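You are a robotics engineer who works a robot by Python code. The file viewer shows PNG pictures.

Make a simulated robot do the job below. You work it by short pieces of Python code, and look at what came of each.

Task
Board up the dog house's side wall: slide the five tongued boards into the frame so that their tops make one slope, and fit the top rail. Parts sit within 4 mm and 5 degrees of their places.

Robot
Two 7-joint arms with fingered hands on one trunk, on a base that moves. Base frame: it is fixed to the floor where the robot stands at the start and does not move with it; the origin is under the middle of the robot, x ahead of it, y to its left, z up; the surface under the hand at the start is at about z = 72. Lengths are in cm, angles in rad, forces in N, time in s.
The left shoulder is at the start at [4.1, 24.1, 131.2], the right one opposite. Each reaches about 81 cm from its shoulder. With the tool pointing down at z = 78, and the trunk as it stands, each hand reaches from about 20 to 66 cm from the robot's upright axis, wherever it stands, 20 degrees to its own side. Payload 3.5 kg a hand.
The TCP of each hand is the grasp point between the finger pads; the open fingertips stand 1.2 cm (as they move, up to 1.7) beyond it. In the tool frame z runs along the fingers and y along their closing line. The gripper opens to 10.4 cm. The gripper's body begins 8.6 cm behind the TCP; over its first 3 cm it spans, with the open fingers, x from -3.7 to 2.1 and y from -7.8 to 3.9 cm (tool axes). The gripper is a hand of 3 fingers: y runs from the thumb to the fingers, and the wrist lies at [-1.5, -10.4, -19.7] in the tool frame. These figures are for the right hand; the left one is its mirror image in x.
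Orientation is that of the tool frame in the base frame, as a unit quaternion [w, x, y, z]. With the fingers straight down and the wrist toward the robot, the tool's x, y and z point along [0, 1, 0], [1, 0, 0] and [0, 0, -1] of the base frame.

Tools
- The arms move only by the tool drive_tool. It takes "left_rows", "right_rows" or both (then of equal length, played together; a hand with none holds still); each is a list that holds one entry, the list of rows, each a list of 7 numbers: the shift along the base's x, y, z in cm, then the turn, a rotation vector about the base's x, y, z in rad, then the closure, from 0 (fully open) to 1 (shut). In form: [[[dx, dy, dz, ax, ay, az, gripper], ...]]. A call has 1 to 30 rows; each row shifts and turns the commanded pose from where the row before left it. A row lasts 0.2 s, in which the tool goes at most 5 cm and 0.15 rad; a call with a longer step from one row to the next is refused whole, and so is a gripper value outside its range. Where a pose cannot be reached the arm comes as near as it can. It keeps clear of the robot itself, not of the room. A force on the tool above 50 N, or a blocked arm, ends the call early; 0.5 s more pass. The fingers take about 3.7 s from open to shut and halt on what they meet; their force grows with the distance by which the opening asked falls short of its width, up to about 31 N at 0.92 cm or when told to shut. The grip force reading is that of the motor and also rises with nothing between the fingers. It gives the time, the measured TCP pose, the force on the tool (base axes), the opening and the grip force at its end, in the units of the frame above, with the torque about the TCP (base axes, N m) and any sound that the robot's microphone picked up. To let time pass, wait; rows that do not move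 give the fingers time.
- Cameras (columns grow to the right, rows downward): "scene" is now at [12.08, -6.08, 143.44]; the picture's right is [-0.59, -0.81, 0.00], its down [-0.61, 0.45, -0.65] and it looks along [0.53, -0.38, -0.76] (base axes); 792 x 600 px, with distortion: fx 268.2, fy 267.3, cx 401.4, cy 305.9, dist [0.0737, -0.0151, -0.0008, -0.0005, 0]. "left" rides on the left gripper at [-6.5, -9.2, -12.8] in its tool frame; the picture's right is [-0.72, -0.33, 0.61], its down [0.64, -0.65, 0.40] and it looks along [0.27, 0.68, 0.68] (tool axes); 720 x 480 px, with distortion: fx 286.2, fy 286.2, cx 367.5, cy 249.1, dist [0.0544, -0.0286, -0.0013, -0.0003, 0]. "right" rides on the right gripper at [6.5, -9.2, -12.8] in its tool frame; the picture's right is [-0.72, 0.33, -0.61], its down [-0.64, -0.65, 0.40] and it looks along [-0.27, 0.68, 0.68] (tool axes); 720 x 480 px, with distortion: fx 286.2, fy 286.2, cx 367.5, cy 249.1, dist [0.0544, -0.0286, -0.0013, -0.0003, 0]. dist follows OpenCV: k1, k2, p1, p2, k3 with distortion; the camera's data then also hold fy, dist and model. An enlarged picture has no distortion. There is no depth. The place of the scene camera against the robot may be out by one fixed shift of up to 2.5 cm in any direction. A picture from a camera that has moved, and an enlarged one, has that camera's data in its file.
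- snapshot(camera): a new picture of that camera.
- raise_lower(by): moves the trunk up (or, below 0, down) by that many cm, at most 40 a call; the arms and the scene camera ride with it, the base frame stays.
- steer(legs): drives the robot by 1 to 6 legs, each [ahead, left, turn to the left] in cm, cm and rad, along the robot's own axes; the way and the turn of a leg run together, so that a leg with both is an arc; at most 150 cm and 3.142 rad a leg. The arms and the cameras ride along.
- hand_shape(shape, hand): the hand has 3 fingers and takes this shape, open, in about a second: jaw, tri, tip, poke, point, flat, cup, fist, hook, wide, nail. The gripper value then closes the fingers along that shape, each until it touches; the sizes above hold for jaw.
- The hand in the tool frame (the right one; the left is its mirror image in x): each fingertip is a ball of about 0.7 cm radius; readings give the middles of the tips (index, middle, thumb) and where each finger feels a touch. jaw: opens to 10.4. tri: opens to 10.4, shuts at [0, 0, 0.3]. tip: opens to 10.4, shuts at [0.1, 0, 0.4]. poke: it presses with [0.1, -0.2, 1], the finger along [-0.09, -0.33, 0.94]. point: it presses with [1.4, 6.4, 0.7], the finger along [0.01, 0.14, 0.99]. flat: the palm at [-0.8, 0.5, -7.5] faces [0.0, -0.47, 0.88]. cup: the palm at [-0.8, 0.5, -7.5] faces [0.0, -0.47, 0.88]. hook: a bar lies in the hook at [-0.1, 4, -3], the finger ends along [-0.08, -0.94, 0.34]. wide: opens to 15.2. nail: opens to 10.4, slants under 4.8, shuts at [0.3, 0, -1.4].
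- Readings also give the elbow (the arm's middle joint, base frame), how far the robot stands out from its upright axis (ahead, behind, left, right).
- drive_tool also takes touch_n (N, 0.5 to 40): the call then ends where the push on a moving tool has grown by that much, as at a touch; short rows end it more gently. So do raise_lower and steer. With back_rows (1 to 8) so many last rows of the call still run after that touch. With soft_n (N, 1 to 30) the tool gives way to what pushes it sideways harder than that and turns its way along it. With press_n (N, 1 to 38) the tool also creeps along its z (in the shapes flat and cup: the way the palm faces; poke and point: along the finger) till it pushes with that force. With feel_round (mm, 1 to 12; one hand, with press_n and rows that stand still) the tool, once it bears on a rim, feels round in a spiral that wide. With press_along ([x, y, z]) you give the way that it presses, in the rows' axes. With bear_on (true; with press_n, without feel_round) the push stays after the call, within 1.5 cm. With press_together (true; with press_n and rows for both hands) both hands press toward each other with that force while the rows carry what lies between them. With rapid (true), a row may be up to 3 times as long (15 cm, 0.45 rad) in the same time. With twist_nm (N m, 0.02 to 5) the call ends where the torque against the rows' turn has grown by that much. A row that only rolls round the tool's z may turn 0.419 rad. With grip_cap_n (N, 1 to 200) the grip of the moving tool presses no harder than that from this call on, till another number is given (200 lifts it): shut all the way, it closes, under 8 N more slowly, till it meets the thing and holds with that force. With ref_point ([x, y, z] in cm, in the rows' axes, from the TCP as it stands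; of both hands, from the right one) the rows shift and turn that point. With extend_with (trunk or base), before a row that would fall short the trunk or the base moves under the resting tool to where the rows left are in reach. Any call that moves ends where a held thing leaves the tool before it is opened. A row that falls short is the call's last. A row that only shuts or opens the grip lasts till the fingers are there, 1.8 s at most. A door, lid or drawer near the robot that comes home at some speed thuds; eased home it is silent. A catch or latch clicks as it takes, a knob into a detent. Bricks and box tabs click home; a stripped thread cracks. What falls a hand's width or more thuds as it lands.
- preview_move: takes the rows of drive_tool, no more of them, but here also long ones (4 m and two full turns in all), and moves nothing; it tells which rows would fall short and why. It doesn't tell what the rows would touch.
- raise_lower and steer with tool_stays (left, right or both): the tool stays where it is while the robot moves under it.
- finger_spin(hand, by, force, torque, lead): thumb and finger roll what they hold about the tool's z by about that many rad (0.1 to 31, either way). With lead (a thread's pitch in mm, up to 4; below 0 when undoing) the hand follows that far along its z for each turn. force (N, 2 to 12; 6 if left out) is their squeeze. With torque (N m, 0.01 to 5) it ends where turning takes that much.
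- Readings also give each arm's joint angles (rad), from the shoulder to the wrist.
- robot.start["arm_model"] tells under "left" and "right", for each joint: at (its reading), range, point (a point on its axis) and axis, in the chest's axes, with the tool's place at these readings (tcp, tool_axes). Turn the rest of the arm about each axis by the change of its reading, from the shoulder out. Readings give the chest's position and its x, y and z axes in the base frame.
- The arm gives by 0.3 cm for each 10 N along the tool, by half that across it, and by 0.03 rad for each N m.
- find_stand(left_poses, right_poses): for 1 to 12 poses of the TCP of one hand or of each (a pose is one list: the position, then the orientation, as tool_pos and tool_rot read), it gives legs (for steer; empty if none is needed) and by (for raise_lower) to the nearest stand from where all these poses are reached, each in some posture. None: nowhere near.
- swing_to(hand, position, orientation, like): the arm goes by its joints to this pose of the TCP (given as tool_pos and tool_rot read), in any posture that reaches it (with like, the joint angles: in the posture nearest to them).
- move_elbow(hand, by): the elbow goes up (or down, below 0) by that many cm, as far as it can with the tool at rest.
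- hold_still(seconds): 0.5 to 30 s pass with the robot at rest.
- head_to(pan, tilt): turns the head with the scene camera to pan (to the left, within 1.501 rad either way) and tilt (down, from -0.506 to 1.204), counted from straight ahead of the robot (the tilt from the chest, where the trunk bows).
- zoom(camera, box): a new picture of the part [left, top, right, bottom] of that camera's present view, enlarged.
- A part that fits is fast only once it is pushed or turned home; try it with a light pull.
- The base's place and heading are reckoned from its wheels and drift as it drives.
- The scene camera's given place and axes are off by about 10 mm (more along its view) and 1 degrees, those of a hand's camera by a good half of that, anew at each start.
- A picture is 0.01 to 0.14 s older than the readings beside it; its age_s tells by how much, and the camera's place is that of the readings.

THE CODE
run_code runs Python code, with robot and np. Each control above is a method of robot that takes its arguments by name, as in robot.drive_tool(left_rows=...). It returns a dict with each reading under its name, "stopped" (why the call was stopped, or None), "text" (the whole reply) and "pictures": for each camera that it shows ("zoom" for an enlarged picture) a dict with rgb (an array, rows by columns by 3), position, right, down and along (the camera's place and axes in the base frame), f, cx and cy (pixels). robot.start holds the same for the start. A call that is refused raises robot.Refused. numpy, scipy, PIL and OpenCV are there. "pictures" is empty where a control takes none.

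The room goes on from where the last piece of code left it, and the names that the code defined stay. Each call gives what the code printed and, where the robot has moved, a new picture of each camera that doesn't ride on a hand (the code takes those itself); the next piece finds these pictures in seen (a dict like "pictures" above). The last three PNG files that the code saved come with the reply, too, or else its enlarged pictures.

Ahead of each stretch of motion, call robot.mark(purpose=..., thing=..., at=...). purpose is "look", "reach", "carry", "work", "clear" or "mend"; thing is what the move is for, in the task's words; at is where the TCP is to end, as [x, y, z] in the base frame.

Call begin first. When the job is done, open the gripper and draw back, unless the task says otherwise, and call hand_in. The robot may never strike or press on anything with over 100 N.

Request:
begin()

```text
The code runs in /workdir/runs/start0.
time_s: 0.0
left_tool_pos: [47.02, -4.79, 126.14]
left_tool_rot: [-0.001, 0.707, 0.707, 0.0]
left_wrist_force: [0.5, 0.4, 0.1]
left_ft_torque: [-0.03, 0.01, -0.02]
left_gripper_width: 10.37
left_grasp_force: 0.0
left_shape: jaw
left_fingertips: [[-0.62, 5.86, 0.27], [1.04, 5.86, 0.41], [-0.01, -5.87, 0.18]]
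left_joint angles: [1.592, -0.035, -1.026, 1.576, 0.805, -2.011, 1.234]
left_elbow: [34.09, 20.45, 131.75]
right_tool_pos: [32.07, -41.79, 113.74]
right_tool_rot: [0.0, 0.707, 0.708, 0.0]
right_wrist_force: [0.3, 0.7, 0.1]
right_ft_torque: [0.0, 0.01, -0.02]
right_gripper_width: 10.36
right_grasp_force: 0.1
right_shape: jaw
right_fingertips: [[0.53, 5.83, 0.35], [-1.06, 5.88, 0.37], [-0.01, -5.93, 0.2]]
right_joint angles: [0.187, 2.52, -0.723, 2.412, 0.764, -0.075, 1.463]
right_elbow: [3.16, -43.03, 154.88]
trunk travel left (down, up): [-40.7, 34.7]
robot x, y, heading: [-0.0, 0.08, -0.004]
stands out: [54.6, 24.0, 30.2, 50.7]
chest position: [2.06, -0.01, 131.36]
chest axes: [[0.9983, 0.0, -0.058], [0.0, 1.0, 0.0], [0.058, 0.0, 0.9983]]
head pan, tilt: [-0.628, 0.862]
at 0 s; pictures: scene
```

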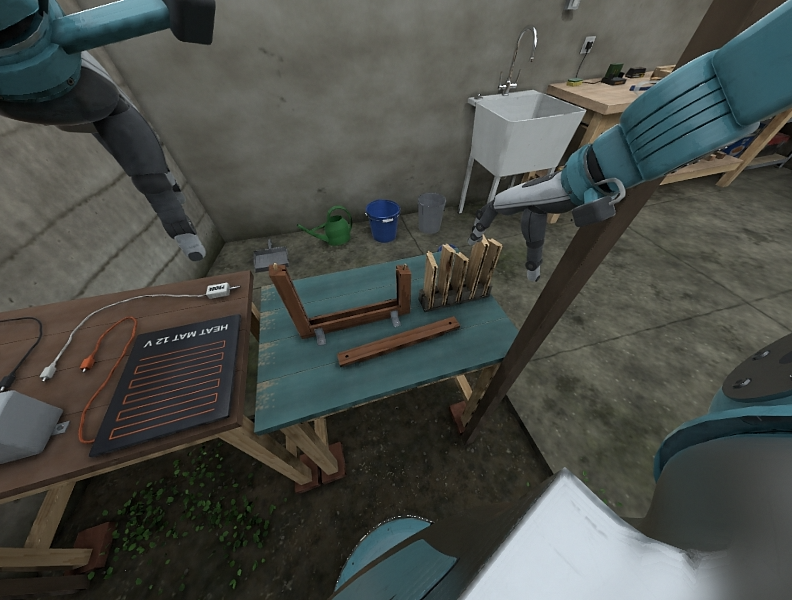

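```python
import numpy as np, cv2
from PIL import Image
print(robot.start.keys())
p=robot.start['pictures']['scene']
print({k:v for k,v in p.items() if k!='rgb'})
print(robot.start['arm_model'])
Z={}
for n,b in dict(all=[250,210,520,410],frame=[260,245,420,365],rack=[405,225,515,325]).items():
    r=robot.zoom(camera='scene',box=b)
    Z[n]=r['pictures']['zoom']
    print({k:v for k,v in Z[n].items() if k!='rgb'},Z[n]['rgb'].shape)
```

```text
dict_keys(['stopped', 'text', 'time_s', 'left_tool_pos', 'left_tool_rot', 'left_wrist_force', 'left_ft_torque', 'left_gripper_width', 'left_grasp_force', 'left_shape', 'left_fingertips', 'left_joint angles', 'left_elbow', 'right_tool_pos', 'right_tool_rot', 'right_wrist_force', 'right_ft_torque', 'right_gripper_width', 'right_grasp_force', 'right_shape', 'right_fingertips', 'right_joint angles', 'right_elbow', 'trunk travel left (down, up)', 'robot x, y, heading', 'stands out', 'chest position', 'chest axes', 'head pan, tilt', 'pictures', 'arm_model'])
{'position': array([ 12.08,  -6.08, 143.44]), 'right': array([-0.5872, -0.8095,  0.    ]), 'down': array([-0.6149,  0.446 , -0.6504]), 'along': array([ 0.5265, -0.3819, -0.7596]), 'f': 268.2, 'cx': 401.4, 'cy': 305.9, 'fy': 267.3, 'dist': array([ 0.0737, -0.0151, -0.0008, -0.0005,  0.    ]), 'model': 'radial', 'age_s': 0.038}
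{'left': {'at': [1.59226, -0.03543, -1.0259, 1.57568, 0.80442, -2.0101, 1.23412], 'range': [[-1.15192, 2.96706], [-0.40143, 2.56563], [-2.56563, 2.56563], [0.03491, 2.51327], [-2.86234, 2.86234], [-2.00713, 2.00713], [-3.00197, 3.00197]], 'point': [[2.0, 17.35, 0.0], [2.0, 24.05, 0.0], [11.04, 23.73, 0.19], [32.01, 20.53, 2.13], [34.47, 12.8, 6.81], [33.6, -3.38, 16.61], [37.15, -3.37, 12.41]], 'axis': [[0.0, -1.0, 0.0], [-0.0215, 0.0, 0.9998], [-0.9991, 0.0354, -0.0215], [0.0, -0.5179, -0.8554], [0.0462, 0.8545, -0.5174], [-0.7196, -0.3307, -0.6105], [-0.6467, -0.0009, 0.7627]], 'slides': [False, False, False, False, False, False, False], 'tcp': [45.16, -4.87, -2.49], 'tool_axes': [[-0.0008, 1.0, 0.0005], [0.9983, 0.0008, 0.0575], [0.0575, 0.0005, -0.9983]]}, 'right': {'at': [0.1871, 2.52095, -0.72274, 2.41274, 0.76533, -0.07522, 1.46346], 'range': [[-1.15192, 2.96706], [-0.40143, 2.56563], [-2.56563, 2.56563], [0.03491, 2.51327], [-2.86234, 2.86234], [-2.00713, 2.00713], [-3.00197, 3.00197]], 'point': [[2.0, -17.35, 0.0], [2.0, -24.05, 0.0], [0.63, -29.31, 7.23], [-0.24, -43.14, 23.42], [7.0, -44.73, 17.71], [19.33, -43.31, 3.42], [22.89, -43.3, -0.77]], 'axis': [[0.0, -1.0, 0.0], [-0.9825, 0.0, -0.186], [-0.1513, -0.5816, 0.7993], [0.5688, 0.6101, 0.5516], [0.6513, 0.0754, -0.755], [0.7581, -0.1064, 0.6434], [0.6471, 0.0006, -0.7624]], 'slides': [False, False, False, False, False, False, False], 'tcp': [30.9, -41.79, -15.67], 'tool_axes': [[-0.0009, 1.0, 0.0], [0.9983, 0.0009, 0.058], [0.058, 0.0, -0.9983]]}}
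{'position': array([ 12.08,  -6.08, 143.44]), 'right': array([-0.5872, -0.8095,  0.    ]), 'down': array([-0.6149,  0.446 , -0.6504]), 'along': array([ 0.5265, -0.3819, -0.7596]), 'f': 800.8, 'cx': 442.2, 'cy': 287.8, 'age_s': 0.038} (600, 792, 3)
{'position': array([ 12.08,  -6.08, 143.44]), 'right': array([-0.5872, -0.8095,  0.    ]), 'down': array([-0.6149,  0.446 , -0.6504]), 'along': array([ 0.5265, -0.3819, -0.7596]), 'f': 1342.4, 'cx': 696.5, 'cy': 304.5, 'age_s': 0.038} (600, 792, 3)
{'position': array([ 12.08,  -6.08, 143.44]), 'right': array([-0.5872, -0.8095,  0.    ]), 'down': array([-0.6149,  0.446 , -0.6504]), 'along': array([ 0.5265, -0.3819, -0.7596]), 'f': 1614.3, 'cx': 47.2, 'cy': 485.1, 'age_s': 0.038} (600, 792, 3)
at 0 s; pictures: 002_zoom.png, 003_zoom.png, 004_zoom.png
```

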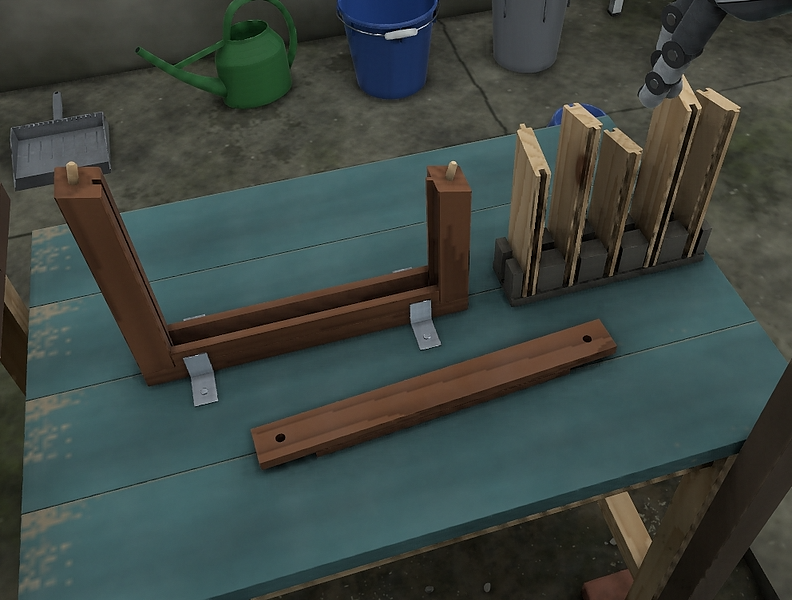

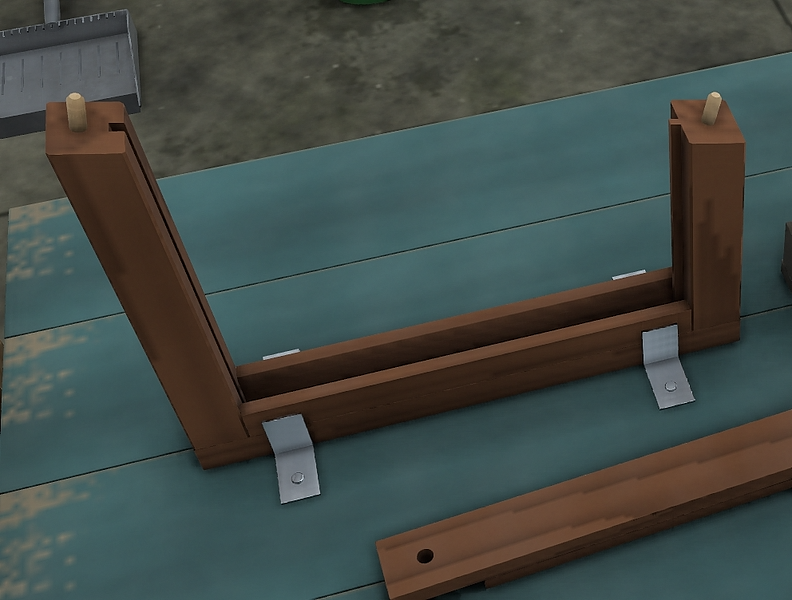

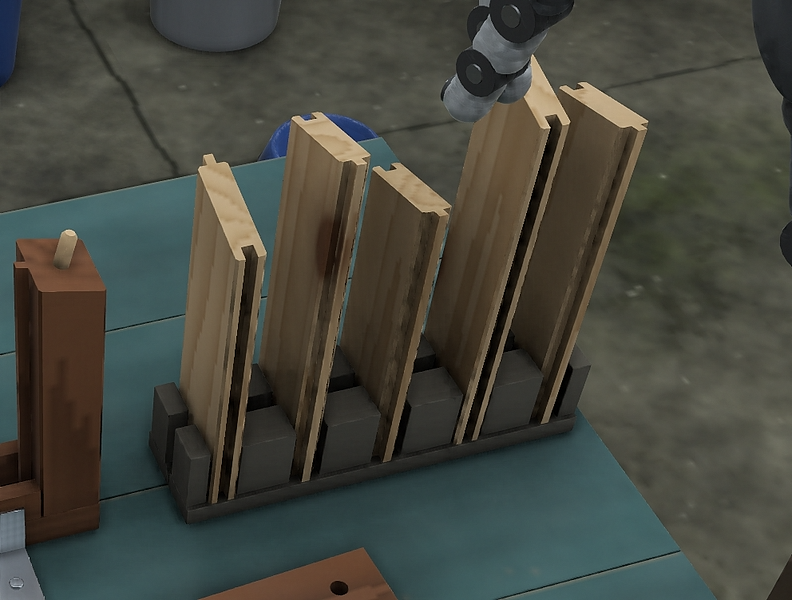

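```python
def save(p,name):
    Image.fromarray(p['rgb'] if isinstance(p,dict) else p).save(name+'.png')
S={}
for c in ['left','right']:
    r=robot.snapshot(camera=c)
    S[c]=r['pictures'][c]
    print({k:v for k,v in S[c].items() if k!='rgb'})
    save(S[c],'h_'+c)
```

```text
{'position': array([ 37.83, -11.33, 138.98]), 'right': array([-0.3251, -0.7189, -0.6144]), 'down': array([-0.6539,  0.6402, -0.4032]), 'along': array([ 0.6832,  0.2707, -0.6782]), 'f': 286.2, 'cx': 367.5, 'cy': 249.1, 'fy': 286.2, 'dist': array([ 0.0544, -0.0286, -0.0013, -0.0003,  0.    ]), 'model': 'radial', 'age_s': 0.053}
{'position': array([ 22.75, -35.25, 126.77]), 'right': array([ 0.3264, -0.7198,  0.6127]), 'down': array([-0.651 , -0.6411, -0.4063]), 'along': array([ 0.6852, -0.2663, -0.6779]), 'f': 286.2, 'cx': 367.5, 'cy': 249.1, 'fy': 286.2, 'dist': array([ 0.0544, -0.0286, -0.0013, -0.0003,  0.    ]), 'model': 'radial', 'age_s': 0.026}
at 0 s; pictures: h_left.png, h_right.png
```

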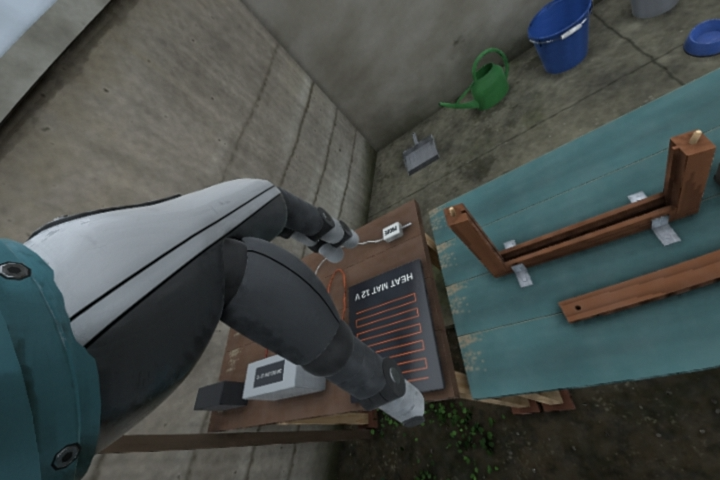

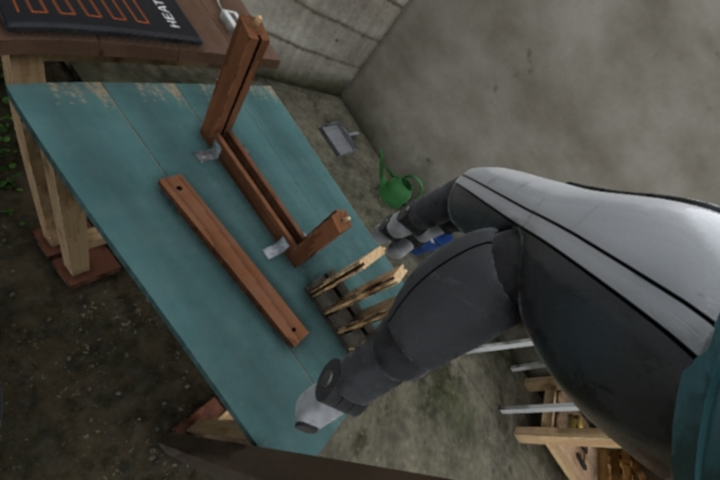

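```python
def ray(p,u,v):
    if 'dist' in p:
        K=np.array([[p['f'],0,p['cx']],[0,p.get('fy',p['f']),p['cy']],[0,0,1]])
        x,y=cv2.undistortPoints(np.array([[[u,v]]],float),K,np.array(p['dist'],float))[0,0]
    else:
        x,y=(u-p['cx'])/p['f'],(v-p['cy'])/p.get('fy',p['f'])
    d=x*np.array(p['right'])+y*np.array(p['down'])+np.array(p['along'])
    return np.array(p['position'],float),d/np.linalg.norm(d)
def onz(p,u,v,z):
    o,d=ray(p,u,v); return o+d*(z-o[2])/d[2]
def proj(p,X):
    X=np.atleast_2d(X)-p['position']
    c=np.stack([X@p['right'],X@p['down'],X@p['along']],1)
    K=np.array([[p['f'],0,p['cx']],[0,p.get('fy',p['f']),p['cy']],[0,0,1]])
    return cv2.projectPoints(c,np.zeros(3),np.zeros(3),K,np.array(p.get('dist',np.zeros(5)),float))[0][:,0]
def tri(obs):
    A=np.zeros((3,3));b=np.zeros(3);rs=[ray(*o) for o in obs]
    for o,d in rs:
        M=np.eye(3)-np.outer(d,d);A+=M;b+=M@o
    X=np.linalg.solve(A,b)
    return X,[np.linalg.norm(np.cross(X-o,d)) for o,d in rs]
def zoom(c,b,name=None):
    p=robot.zoom(camera=c,box=[int(round(x)) for x in b])['pictures']['zoom']
    if name: Z[name]=p; save(p,name)
    return p
np.set_printoptions(precision=3,suppress=True,linewidth=150)
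zoom('left',[430,110,720,330],'l0')
zoom('right',[130,0,430,200],'r0')
zoom('right',[220,190,460,360],'r1')
for n in ['l0','r0','r1']: print(Z[n]['rgb'].shape,Z[n]['f'])
a=Z['all']
for n,uv in dict(fl=(149,385),fr=(467,308),t1=(32,232),t2=(611,116),rk1=(513,306),rk2=(703,260),ra1=(263,471),ra2=(616,355)).items(): print(n,onz(a,*uv,72))
s=robot.start['pictures']['scene']
for uv in [(254,431),(503,356),(519,330)]: print(onz(s,*uv,72))
print('post',onz(s,467,443,0),onz(s,462,435,0))
```

```text
(482, 720, 3) 633.9
(482, 720, 3) 700.5
(482, 720, 3) 816.3
fl [68.893 -8.753 72.   ]
fr [ 57.448 -42.51   72.   ]
t1 [99.108 -5.912 72.   ]
t2 [ 73.678 -80.763  72.   ]
rk1 [ 54.573 -46.979  72.   ]
rk2 [ 46.647 -70.153  72.   ]
ra1 [ 52.757 -13.844  72.   ]
ra2 [ 42.568 -51.721  72.   ]
[50.009 10.94  72.   ]
[ 27.711 -54.973  72.   ]
[ 31.087 -66.594  72.   ]
post [ 22.167 -52.513   0.   ] [ 26.081 -53.074   0.   ]
at 0 s; pictures: l0.png, r0.png, r1.png
```

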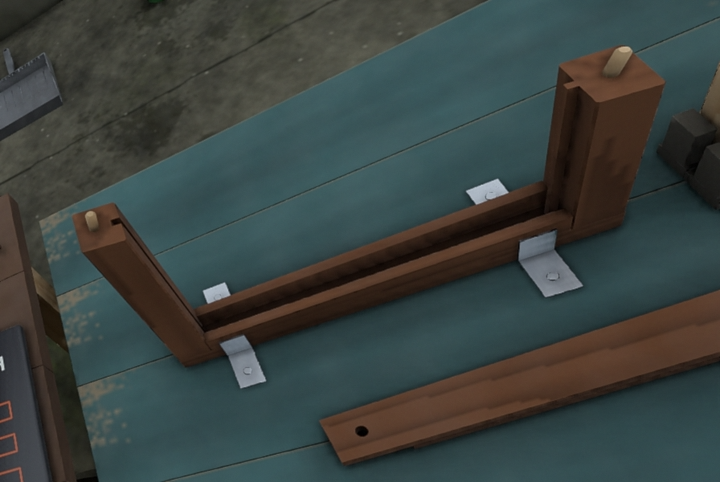

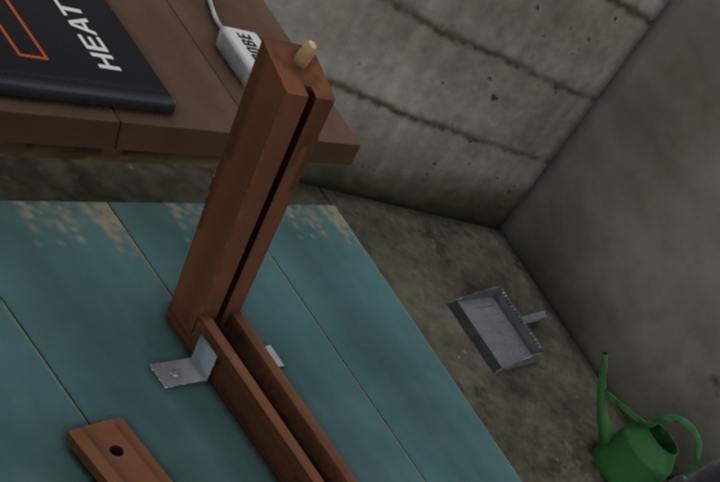

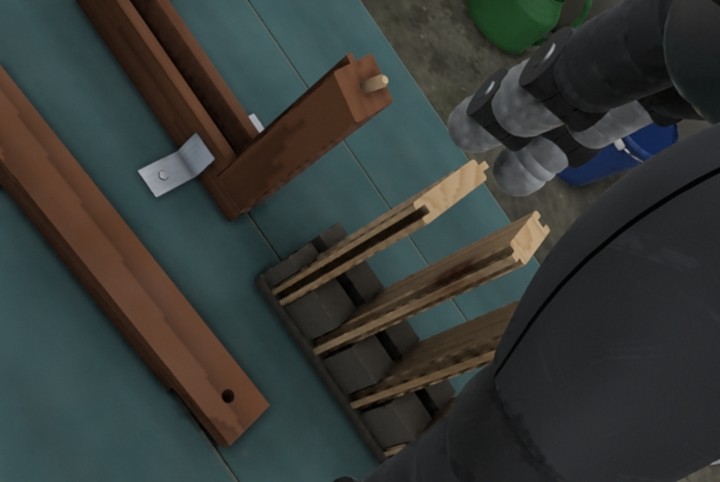

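```python
zoom('scene',[420,150,720,460],'pil')
zoom('scene',[415,228,510,290],'tops')
zoom('scene',[415,275,500,320],'bots')
```

```text
at 0 s; pictures: pil.png, tops.png, bots.png
```

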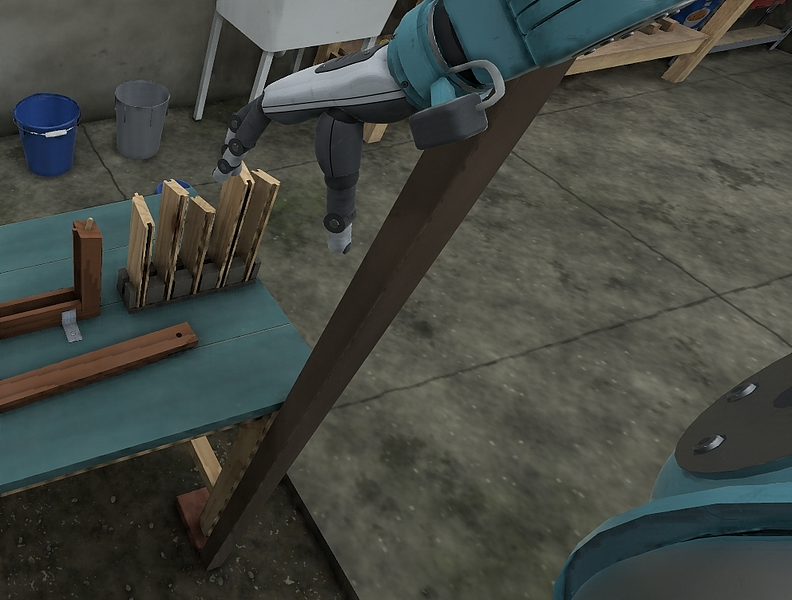

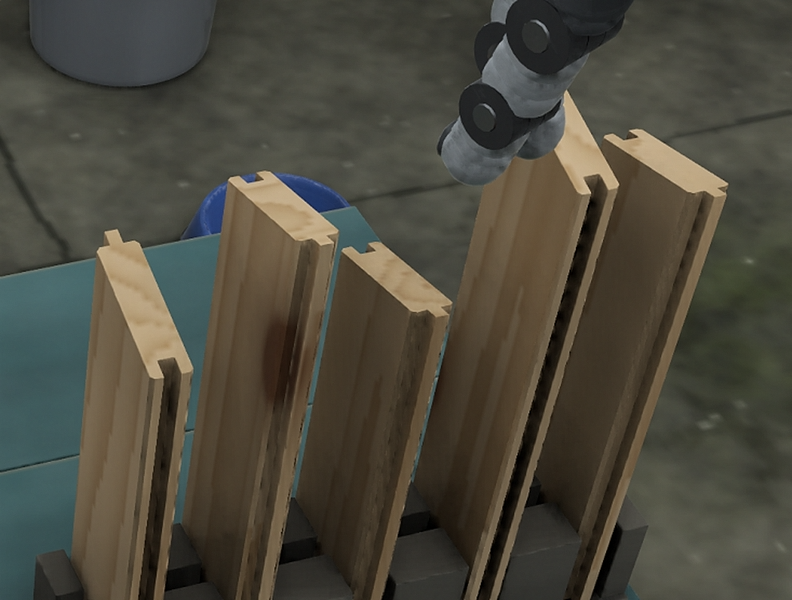

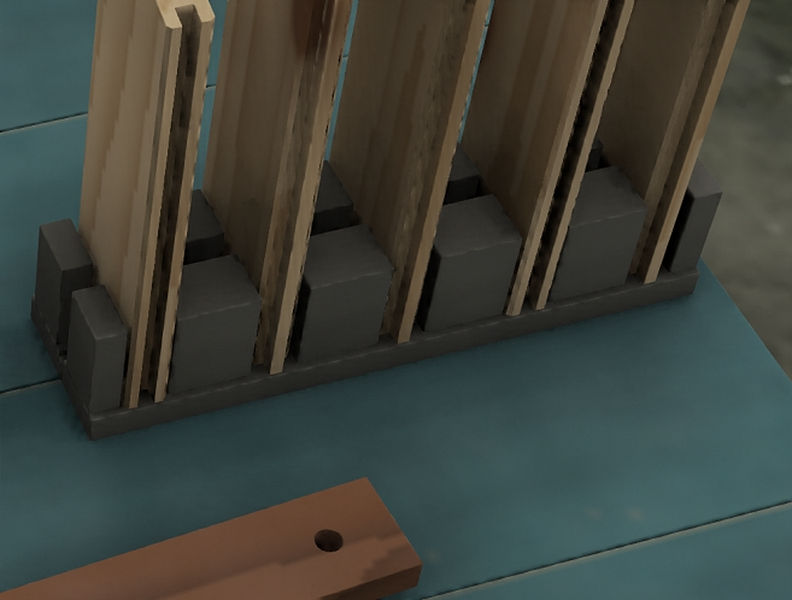

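```python
from scipy.optimize import least_squares
from scipy.spatial.transform import Rotation as Rot
OBS=[]  # (point, cam, pic, u, v, stand)
def add(cam,pic,d,stand=0):
    for k,(u,v) in d.items(): OBS.append((k,cam,pic,u,v,stand))
add('scene','frame',dict(dT=(75,96),dS=(716,95),sL=(297,477),sR=(670,386),hL=(425,556),bL=(203,469),bR=(738,339),Tfl=(47,154),Tbl=(47,103),Tfr=(124,153),Tbr=(122,102),Sfl=(692,143),Sfr=(745,142),Sbl=(671,100)))
add('scene','bots',dict(hR=(328,541),rk1=(94,440),b1bl=(134,406),b2b=(277,373),b3b=(405,342)))
add('scene','tops',dict(b1t=(112,231),b1gl=(156,378),b2t=(328,241)))
add('left','l0',dict(dT=(90,214),dS=(625,50),sL=(247,370),sR=(553,276),hL=(361,431),bL=(187,366),bR=(622,225),Sfl=(596,101),Sfr=(664,83),Sbl=(558,64),Tfl=(82,253),Tbl=(72,214),Tfr=(130,239),Tbr=(115,203)))
add('right','r0',dict(dT=(311,44),sL=(175,374),hL=(116,451),bL=(166,318),Tfl=(263,39),Tfr=(288,95),Tbr=(333,99)))
add('right','r1',dict(dS=(386,81),sR=(163,175),hR=(228,396),bR=(231,222),Sfr=(356,122),Sfl=(333,74),b1t=(487,163),b1gl=(415,204),b1bl=(274,291),b2b=(315,350),b3b=(352,405),b2t=(516,258)))
P={}
for k in dict.fromkeys(o[0] for o in OBS):
    ob=[(Z[o[2]],o[3],o[4]) for o in OBS if o[0]==k]
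    if len(ob)>1:
        P[k],e=tri(ob); print(k,P[k],np.round(e,2))
def corr(p,c):
    R=np.array([p['right'],p['down'],p['along']]).T
    R2=R@Rot.from_rotvec(c[3:6]).as_matrix()
    q=dict(p); q['position']=np.array(p['position'])+R@c[:3]; q['right'],q['down'],q['along']=R2.T
    return q
names=list(P); cams=['scene','left','right']
def res(x):
    C=dict(zip(cams,x[:18].reshape(3,6))); X=dict(zip(names,x[18:].reshape(-1,3))); r=[]
    for k,cam,pic,u,v,st in OBS:
        if k in X: r+=list((proj(corr(Z[pic],C[cam]),X[k])[0]-[u,v])/1.2)
    r+=list(C['scene']/[1.2,1.2,1.5,.012,.012,.012])
    for c in cams[1:]: r+=list(C[c]/[.4,.4,.5,.007,.007,.007])
    r+=[(X['sL'][2]-X['sR'][2])/.03,(X['bL'][2]-X['bR'][2])/.05]
    r+=list((X['bL']-X['Tfl'])[:2]/.1)+list((X['bR']-X['Sfr'])[:2]/.1)
    return np.array(r)
sol=least_squares(res,np.r_[np.zeros(18),np.concatenate([P[k] for k in names])])
CAL=dict(zip(cams,sol.x[:18].reshape(3,6))); P=dict(zip(names,sol.x[18:].reshape(-1,3)))
print(sol.cost,CAL)
d=P['bL']-P['bR']; d2=P['dT']-P['dS']; print(np.arctan2(-d[0],d[1]),np.arctan2(-d2[0],d2[1]))
th=np.arctan2(-d2[0],d2[1]); A=np.array([np.cos(th),np.sin(th),0]); L=np.array([-np.sin(th),np.cos(th),0])
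def T(X): return np.array([X@A,X@L,X[2]])
for k in names: print(k,P[k],T(P[k]))
```

```text
dT [ 71.509 -12.104  99.897] [0.97 0.77 0.59]
dS [ 60.637 -42.916  91.529] [0.24 0.33 0.52]
sL [ 66.365 -13.985  70.853] [0.88 0.62 0.65]
sR [ 57.888 -37.088  71.172] [0.51 0.18 0.53]
hL [ 55.304 -17.351  72.843] [0.79 0.48 0.62]
bL [70.51  -9.56  70.918] [1.1  0.84 0.74]
bR [ 58.398 -43.283  71.078] [0.41 0.21 0.59]
Tfl [70.495 -9.709 98.146] [0.99 0.78 0.67]
Tbl [ 74.879 -10.952  97.189] [0.9 0.9]
Tfr [ 69.091 -12.996  97.469] [1.08 0.86 0.63]
Tbr [ 72.623 -14.175  97.645] [0.97 0.77 0.57]
Sfl [ 59.636 -40.313  89.925] [0.23 0.16 0.38]
Sfr [ 58.439 -43.327  89.212] [0.19 0.26 0.44]
Sbl [ 62.736 -41.027  90.479] [0.09 0.09]
hR [ 46.107 -50.114  72.933] [0.45 0.45]
b1bl [ 55.307 -49.126  72.169] [0.47 0.47]
b2b [ 53.252 -54.278  72.453] [0.47 0.47]
b3b [ 51.373 -58.982  72.698] [0.42 0.42]
b1t [ 61.297 -51.95   91.822] [0.23 0.23]
b1gl [ 55.51  -49.244  90.336] [0.3 0.3]
b2t [ 53.428 -54.656  95.02 ] [0.16 0.16]
18.269790000790177 {'scene': array([-0.071, -0.524,  2.54 ,  0.003,  0.005,  0.013]), 'left': array([-0.278, -0.027, -0.667,  0.   , -0.002, -0.008]), 'right': array([-0.228,  0.106,  0.436, -0.007,  0.003, -0.004])}
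-0.34331164930919494 -0.33526128489299756
dT [ 71.668 -12.827  99.615] [71.898 11.467 99.615]
dS [ 60.957 -43.569  91.181] [ 71.898 -21.088  91.181]
sL [ 66.34  -14.806  71.206] [67.518  7.845 71.206]
sR [ 58.071 -37.691  71.208] [ 67.238 -16.487  71.208]
hL [ 55.285 -18.091  73.365] [58.159  1.106 73.365]
bL [ 70.624 -10.401  71.006] [70.115 13.414 71.006]
bR [ 58.647 -43.907  71.004] [ 69.828 -22.167  71.004]
Tfl [ 70.63  -10.459  97.909] [70.139 13.362 97.909]
Tbl [ 74.882 -11.807  97.474] [74.598 13.487 97.474]
Tfr [ 69.394 -13.661  97.123] [70.025  9.931 97.123]
Tbr [ 72.872 -14.882  97.325] [73.711  9.922 97.325]
Sfl [ 59.905 -40.93   89.646] [ 70.037 -18.942  89.646]
Sfr [ 58.68  -43.913  88.977] [ 69.861 -22.162  88.977]
Sbl [ 63.638 -42.233  89.67 ] [ 73.991 -18.944  89.67 ]
hR [ 46.201 -50.349  73.261] [ 60.194 -32.345  73.261]
b1bl [ 55.172 -49.438  72.541] [ 68.366 -28.533  72.541]
b2b [ 53.276 -54.625  72.518] [ 68.282 -34.055  72.518]
b3b [ 51.569 -59.416  72.488] [ 68.247 -39.141  72.488]
b1t [ 61.059 -52.205  91.764] [ 74.836 -29.209  91.764]
b1gl [ 55.461 -49.548  90.23 ] [ 68.675 -28.541  90.23 ]
b2t [ 53.706 -55.121  94.51 ] [ 68.851 -34.382  94.51 ]
at 0 s; pictures: none, as the robot has not moved
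```

```python
def ona(p,u,v,a):
    o,d=ray(p,u,v); return o+d*(a-o@A)/(d@A)
tp=corr(Z['tops'],CAL['scene']); bt=corr(Z['bots'],CAL['scene'])
for n,b,t in [('1 groove',(147,403),(170,376)),('2 tongue',(277,373),(328,241)),('3 tongue',(405,342),(443,314)),('4 groove',(528,312),(597,191)),('5 tongue',(651,282),(720,194))]:
    B=onz(bt,*b,72.5); Tp=ona(tp,*t,B@A); print(n,T(B),T(Tp))
pl=corr(Z['pil'],CAL['scene'])
for uv in [(200,553),(208,570),(224,566)]: print('foot',onz(pl,*uv,0),T(onz(pl,*uv,0)))
for uv in [(418,160),(283,405),(565,70),(330,410),(470,150)]:
    o,d=ray(pl,*uv); print(uv,np.arctan2(d[1],d[0]))
rr=corr(S['right'],CAL['right'])
for uv in [(165,441),(200,436),(400,466),(470,476)]:
    o,d=ray(rr,*uv); print(uv,o,np.arctan2(d[1],d[0]),onz(rr,*uv,0))
s=corr(robot.start['pictures']['scene'],CAL['scene'])
for uv in [(254,431),(503,356),(519,330)]: print('table',T(onz(s,*uv,71)))
for uv in [(243,421),(0,492),(250,271)]: print('table2',T(onz(s,*uv,75)))
for uv in [(296,492),(346,478),(458,430)]: print('feet',T(onz(s,*uv,0)))
r=robot.preview_move(right_rows=[[[5,5,0,0,0,0,0]]]); print(r)
zoom('right',[130,330,430,480],'rp')
zoom('scene',[325,310,470,375],'rail')
```

```text
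1 groove [ 68.378 -29.047  72.5  ] [ 68.378 -28.916  90.456]
2 tongue [ 68.272 -34.065  72.5  ] [ 68.272 -34.029  95.036]
3 tongue [ 68.23  -39.136  72.5  ] [ 68.23  -39.063  90.705]
4 groove [ 68.199 -44.114  72.5  ] [ 68.199 -43.975  94.822]
5 tongue [ 68.168 -49.194  72.5  ] [ 68.168 -49.071  93.552]
foot [ 27.772 -53.406   0.   ] [ 43.797 -41.295   0.   ]
foot [ 23.794 -52.189   0.   ] [ 39.64  -41.455   0.   ]
foot [ 22.075 -56.006   0.   ] [ 39.272 -45.625   0.   ]
(418, 160) -1.2756514675837796
(283, 405) -1.2781893216971827
(565, 70) -1.3860989145028222
(330, 410) -1.389765984950198
(470, 150) -1.3379897119953021
(165, 441) [ 22.906 -35.27  126.292] -1.4363799372275172 [ 25.398 -53.701   0.   ]
(200, 436) [ 22.906 -35.27  126.292] -1.2981699371217337 [ 30.42  -62.144   0.   ]
(400, 466) [ 22.906 -35.27  126.292] -1.2989100673521385 [  55.144 -150.908    0.   ]
(470, 476) [ 22.906 -35.27  126.292] -1.2958388239757623 [  70.059 -202.418    0.   ]
table [46.12  25.955 71.   ]
table [ 45.738 -43.135  71.   ]
table [ 52.559 -53.004  71.   ]
table2 [47.549 26.874 75.   ]
table2 [48.195 69.918 75.   ]
table2 [103.064  27.929  75.   ]
feet [45.414 36.039  0.   ]
feet [43.584 15.088  0.   ]
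feet [ 46.437 -40.654   0.   ]
{'stopped': None, 'text': 'every row is in reach\nright fingertips at the last pose, as now bent (base frame): [[42.8, -36.2, 113.5], [42.9, -37.9, 113.4], [31.1, -36.8, 113.6]]', 'every row is in reach': '', 'right fingertips at the last pose, as now bent (base frame)': [[42.8, -36.2, 113.5], [42.9, -37.9, 113.4], [31.1, -36.8, 113.6]], 'pictures': {}}
at 0 s; pictures: scene, rp.png, rail.png
```

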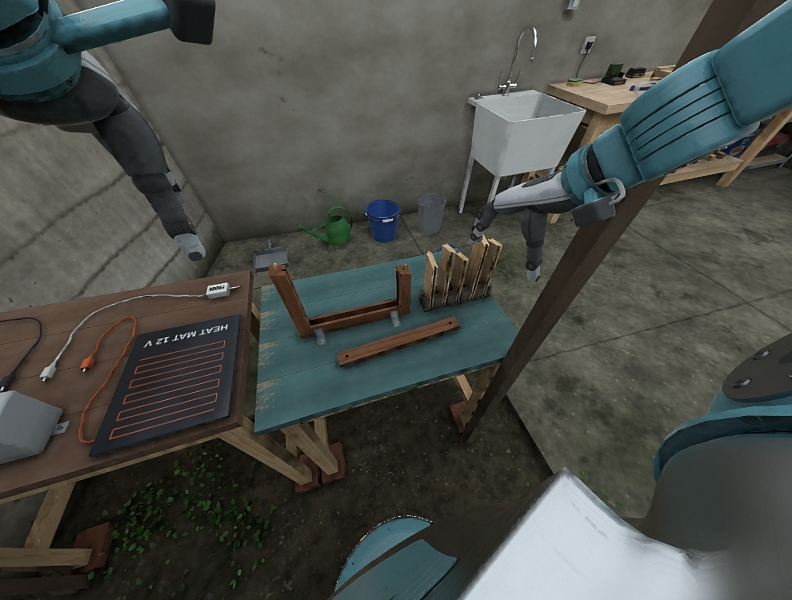

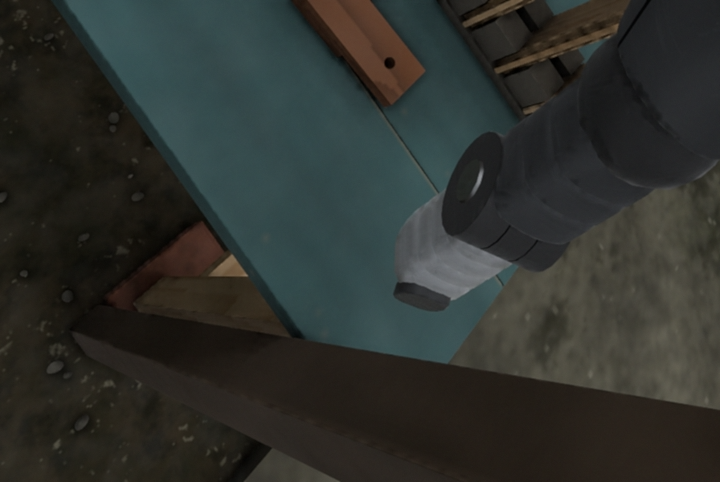

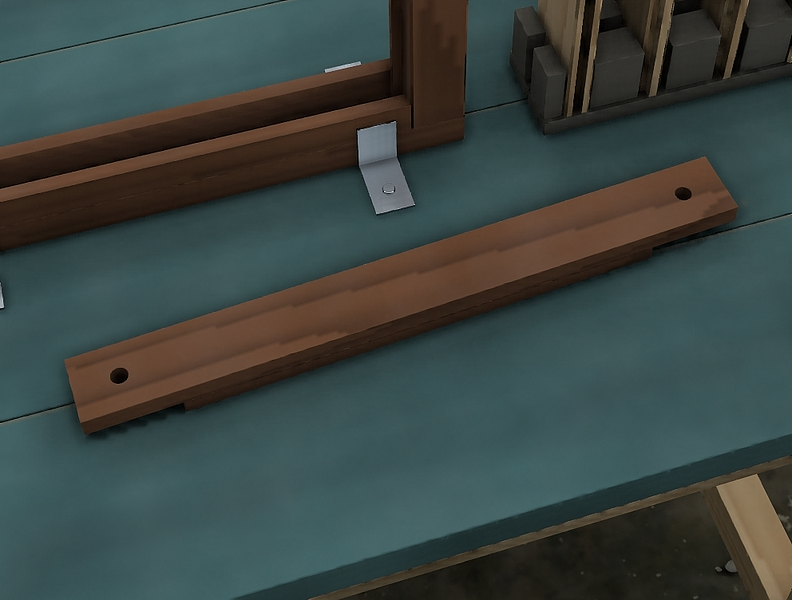

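```python
AM=robot.start['arm_model']
def rodr(k,t):
    K=np.array([[0,-k[2],k[1]],[k[2],0,-k[0]],[-k[1],k[0],0]]); return np.eye(3)+np.sin(t)*K+(1-np.cos(t))*K@K
MOD={}
for h in AM:
    m=AM[h]; ax=np.array(m['axis']); ax/=np.linalg.norm(ax,axis=1)[:,None]
    MOD[h]=dict(at=np.array(m['at']),pt=np.array(m['point']),ax=ax,tcp=np.array(m['tcp']),R=np.array(m['tool_axes']).T,rng=np.array(m['range']))
def fk(h,q):
    m=MOD[h]; R=np.eye(3); t=np.zeros(3); pts=[];axs=[]
    for i in range(7):
        pts.append(R@m['pt'][i]+t); axs.append(R@m['ax'][i])
        Ri=rodr(m['ax'][i],q[i]-m['at'][i]); t=R@(m['pt'][i]-Ri@m['pt'][i])+t; R=R@Ri
    return R@m['tcp']+t,R@m['R'],np.array(pts),np.array(axs)
for h in AM:
    p,R,pts,axs=fk(h,np.zeros(7)); print(h,p,'\n',R,'\n',pts,'\n',axs)
for uv in [(400,517),(431,522),(350,555),(336,588)]: print([onz(s,*uv,z)[:2] for z in (15,25,35)])
for uv in [(422,538),(468,571)]: print([onz(s,*uv,z)[:2] for z in (35,55,75)])
def toolR(yaw,tilt=0):
    # yaw of the closing line in the base frame; tilt about the closing line
    y=np.array([np.cos(yaw),np.sin(yaw),0]); z=np.array([0,0,-1.]); R=np.array([np.cross(y,z),y,z]).T
    return R@rodr([0,1,0],tilt)
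def quat(R): q=Rot.from_matrix(R).as_quat(); return [q[3],q[0],q[1],q[2]]
def Rq(q): return Rot.from_quat([q[1],q[2],q[3],q[0]]).as_matrix()
def W(a,l,z): return a*A+l*L+np.array([0,0,z])
def pose(a,l,z,yaw,tilt=0): return [float(x) for x in list(W(a,l,z))+quat(toolR(th+yaw,tilt))]
pi=np.pi
ps=[pose(71.5,-44,93,-pi/2),pose(72,7,93,0),pose(71.5,-49,90,pi/2),pose(72,-16,107,0)]
print(robot.find_stand(right_poses=ps)['text']); print(robot.find_stand(left_poses=ps)['text'])
ps=[pose(71.5,-44,93,-pi/2),pose(72,7,93,0),pose(71.5,-49,90,-pi/2),pose(72,-16,107,pi),pose(72,1,92,pi),pose(72,-16,87,pi)]
print(robot.find_stand(right_poses=ps)['text']); print(robot.find_stand(left_poses=ps)['text'])
zoom('scene',[280,400,600,600],'basez')
```

```text
left [ -1.546  22.537 -80.047] 
 [[ 0.     0.799 -0.602]
 [ 1.    -0.     0.   ]
 [-0.    -0.602 -0.799]] 
 [[  2.     17.35    0.   ]
 [  2.     24.05    0.   ]
 [  1.996  24.05   -9.048]
 [  4.867  24.052 -30.155]
 [  1.992  24.052 -39.067]
 [  1.99   24.057 -58.004]
 [  1.982  24.05  -63.503]] 
 [[ 0. -1.  0.]
 [ 1.  0.  0.]
 [-0. -0.  1.]
 [-0. -1.  0.]
 [ 0. -0.  1.]
 [-0. -1.  0.]
 [ 0.  0.  1.]]
right [ -1.529 -22.547 -80.037] 
 [[-0.     0.799 -0.602]
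 [ 1.     0.    -0.   ]
 [ 0.    -0.602 -0.799]] 
 [[  2.    -17.35    0.   ]
 [  2.    -24.05    0.   ]
 [  1.999 -24.05   -9.045]
 [  4.876 -24.047 -30.161]
 [  2.009 -24.046 -39.068]
 [  2.001 -24.048 -57.995]
 [  2.008 -24.05  -63.493]] 
 [[ 0. -1.  0.]
 [-1.  0.  0.]
 [ 0.  0. -1.]
 [ 0. -1. -0.]
 [-0.  0. -1.]
 [ 0. -1.  0.]
 [-0.  0. -1.]]
[array([ 20.484, -10.924]), array([ 19.956, -10.632]), array([ 19.428, -10.341])]
[array([ 12.749, -19.072]), array([ 12.831, -18.138]), array([ 12.912, -17.204])]
[array([22.875,  8.268]), array([22.158,  7.046]), array([21.441,  5.825])]
[array([19.064, 15.363]), array([18.648, 13.582]), array([18.231, 11.802])]
[array([ 11.838, -12.764]), array([ 12.202, -11.727]), array([ 12.566, -10.691])]
[array([ -0.695, -18.749]), array([  2.014, -16.593]), array([  4.724, -14.436])]
legs: [[22.5, -15.0, 0.0]]
by: -10.0
legs: [[0.0, -37.5, 0.0], [0.0, 0.0, -1.047]]
by: -30.0
legs: [[22.5, 0.0, 0.0]]
by: -20.0
legs: [[7.5, -30.0, 0.0], [0.0, 0.0, -1.047]]
by: -20.0
at 0 s; pictures: scene, basez.png
```

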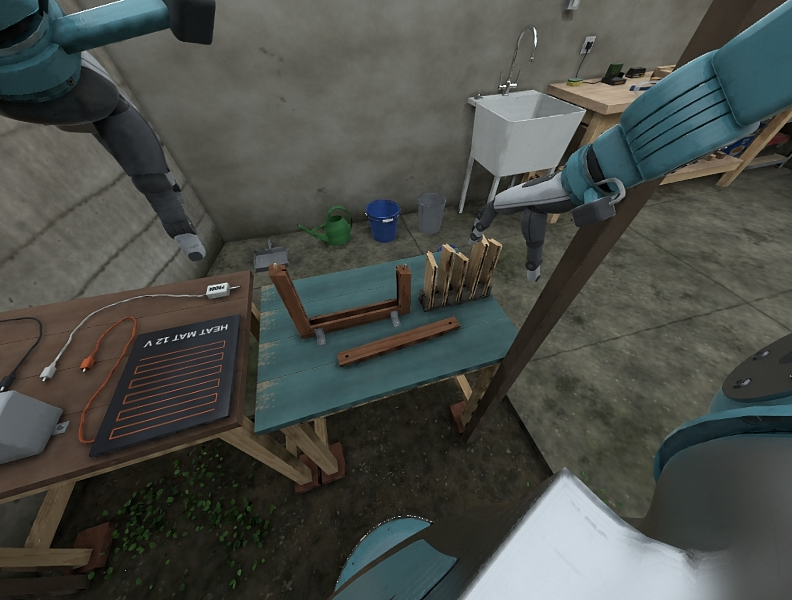

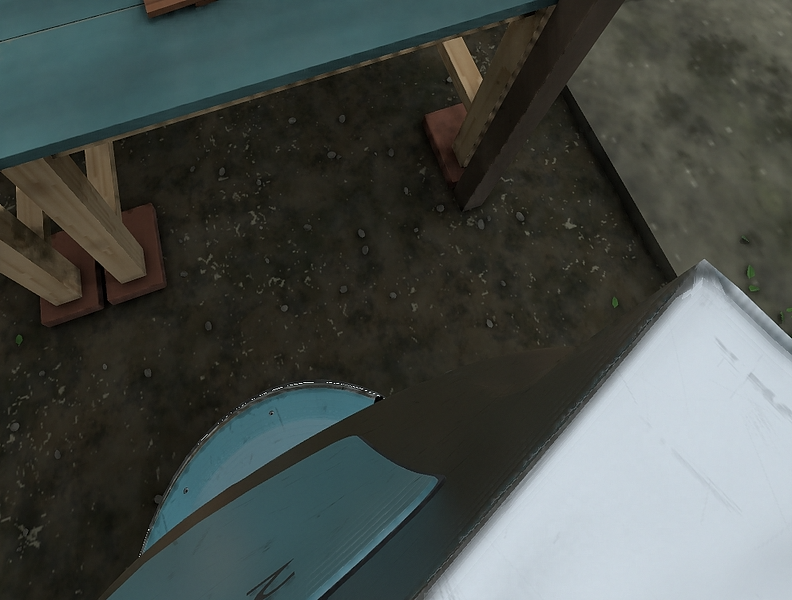

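```python
import time
p0=np.array(robot.start['right_tool_pos'])
t0=time.time()
for z in [105,90,75]:
  for x in [70,75,80,85,90,95]:
    d=np.array([x,-22.5,z])-p0
    r=robot.preview_move(right_rows=[[[*map(float,d),0,0,0,0]]]); print(x,z,r['text'].split('\nright fingertips')[0])
print(time.time()-t0)
```

```text
70 105 every row is in reach
75 105 right hand would fall short: row 1 (row 1: the arm is stretched; short by 2.8 cm and 0.0 rad; the last pose is in reach with the trunk moved by -10.0 cm; with extend_with the robot looks for a place from which the rows are in reach)
80 105 right hand would fall short: row 1 (row 1: the arm is stretched; short by 8.1 cm and 0.0 rad; no clear posture reaches the last pose from here; it does with the base 10.0 cm ahead and 0.0 to the left and the trunk moved by -15.0; with extend_with the robot looks for a place from which the rows are in reach)
85 105 right hand would fall short: row 1 (row 1: the arm is stretched; short by 13.5 cm and 0.0 rad; no clear posture reaches the last pose from here; it does with the base 20.0 cm ahead and 0.0 to the left; with extend_with the robot looks for a place from which the rows are in reach)
90 105 right hand would fall short: row 1 (row 1: the arm is stretched; short by 18.7 cm and 0.0 rad; no clear posture reaches the last pose from here; it does with the base 20.0 cm ahead and 0.0 to the left and the trunk moved by -15.0; with extend_with the robot looks for a place from which the rows are in reach)
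95 105 right hand would fall short: row 1 (row 1: the arm is stretched; short by 24.0 cm and 0.0 rad; no clear posture reaches the last pose from here; it does with the base 30.0 cm ahead and 0.0 to the left; with extend_with the robot looks for a place from which the rows are in reach)
70 90 right hand would fall short: row 1 (row 1: the arm is stretched; short by 1.3 cm and 0.0 rad; the last pose is in reach with the trunk moved by -15.0 cm; with extend_with the robot looks for a place from which the rows are in reach)
75 90 right hand would fall short: row 1 (row 1: the arm is stretched; short by 6.6 cm and 0.0 rad; the last pose is in reach with the trunk moved by -25.0 cm; with extend_with the robot looks for a place from which the rows are in reach)
80 90 right hand would fall short: row 1 (row 1: the arm is stretched; short by 11.5 cm and 0.0 rad; the last pose is in reach with the trunk moved by -25.0 cm; with extend_with the robot looks for a place from which the rows are in reach)
85 90 right hand would fall short: row 1 (row 1: the arm is stretched; short by 16.6 cm and 0.0 rad; no clear posture reaches the last pose from here; it does with the base 10.0 cm ahead and 0.0 to the left and the trunk moved by -30.0; with extend_with the robot looks for a place from which the rows are in reach)
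90 90 right hand would fall short: row 1 (row 1: the arm is stretched; short by 21.6 cm and 0.0 rad; no clear posture reaches the last pose from here; it does with the base 20.0 cm ahead and 0.0 to the left and the trunk moved by -15.0; with extend_with the robot looks for a place from which the rows are in reach)
95 90 right hand would fall short: row 1 (row 1: the arm is stretched; short by 26.7 cm and 0.0 rad; no clear posture reaches the last pose from here; it does with the base 20.0 cm ahead and 0.0 to the left and the trunk moved by -30.0; with extend_with the robot looks for a place from which the rows are in reach)
70 75 right hand would fall short: row 1 (row 1: the arm is stretched; short by 8.8 cm and 0.0 rad; the last pose is in reach with the trunk moved by -20.0 cm; with extend_with the robot looks for a place from which the rows are in reach)
75 75 right hand would fall short: row 1 (row 1: the arm is stretched; short by 13.4 cm and 0.0 rad; the last pose is in reach with the trunk moved by -25.0 cm; with extend_with the robot looks for a place from which the rows are in reach)
80 75 right hand would fall short: row 1 (row 1: the arm is stretched; short by 18.0 cm and 0.0 rad; the last pose is in reach with the trunk moved by -35.0 cm; with extend_with the robot looks for a place from which the rows are in reach)
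85 75 right hand would fall short: row 1 (row 1: the arm is stretched; short by 22.7 cm and 0.0 rad; the last pose is in reach with the trunk moved by -35.0 cm; with extend_with the robot looks for a place from which the rows are in reach)
90 75 right hand would fall short: row 1 (row 1: the arm is stretched; short by 27.3 cm and 0.0 rad; no clear posture reaches the last pose from here; it does with the base 20.0 cm ahead and 0.0 to the left and the trunk moved by -30.0; with extend_with the robot looks for a place from which the rows are in reach)
95 75 right hand would fall short: row 1 (row 1: the arm is stretched; short by 32.0 cm and 0.0 rad; no clear posture reaches the last pose from here; it does with the base 20.0 cm ahead and 0.0 to the left and the trunk moved by -30.0; with extend_with the robot looks for a place from which the rows are in reach)
7.3885674476623535
at 0 s; pictures: scene
```

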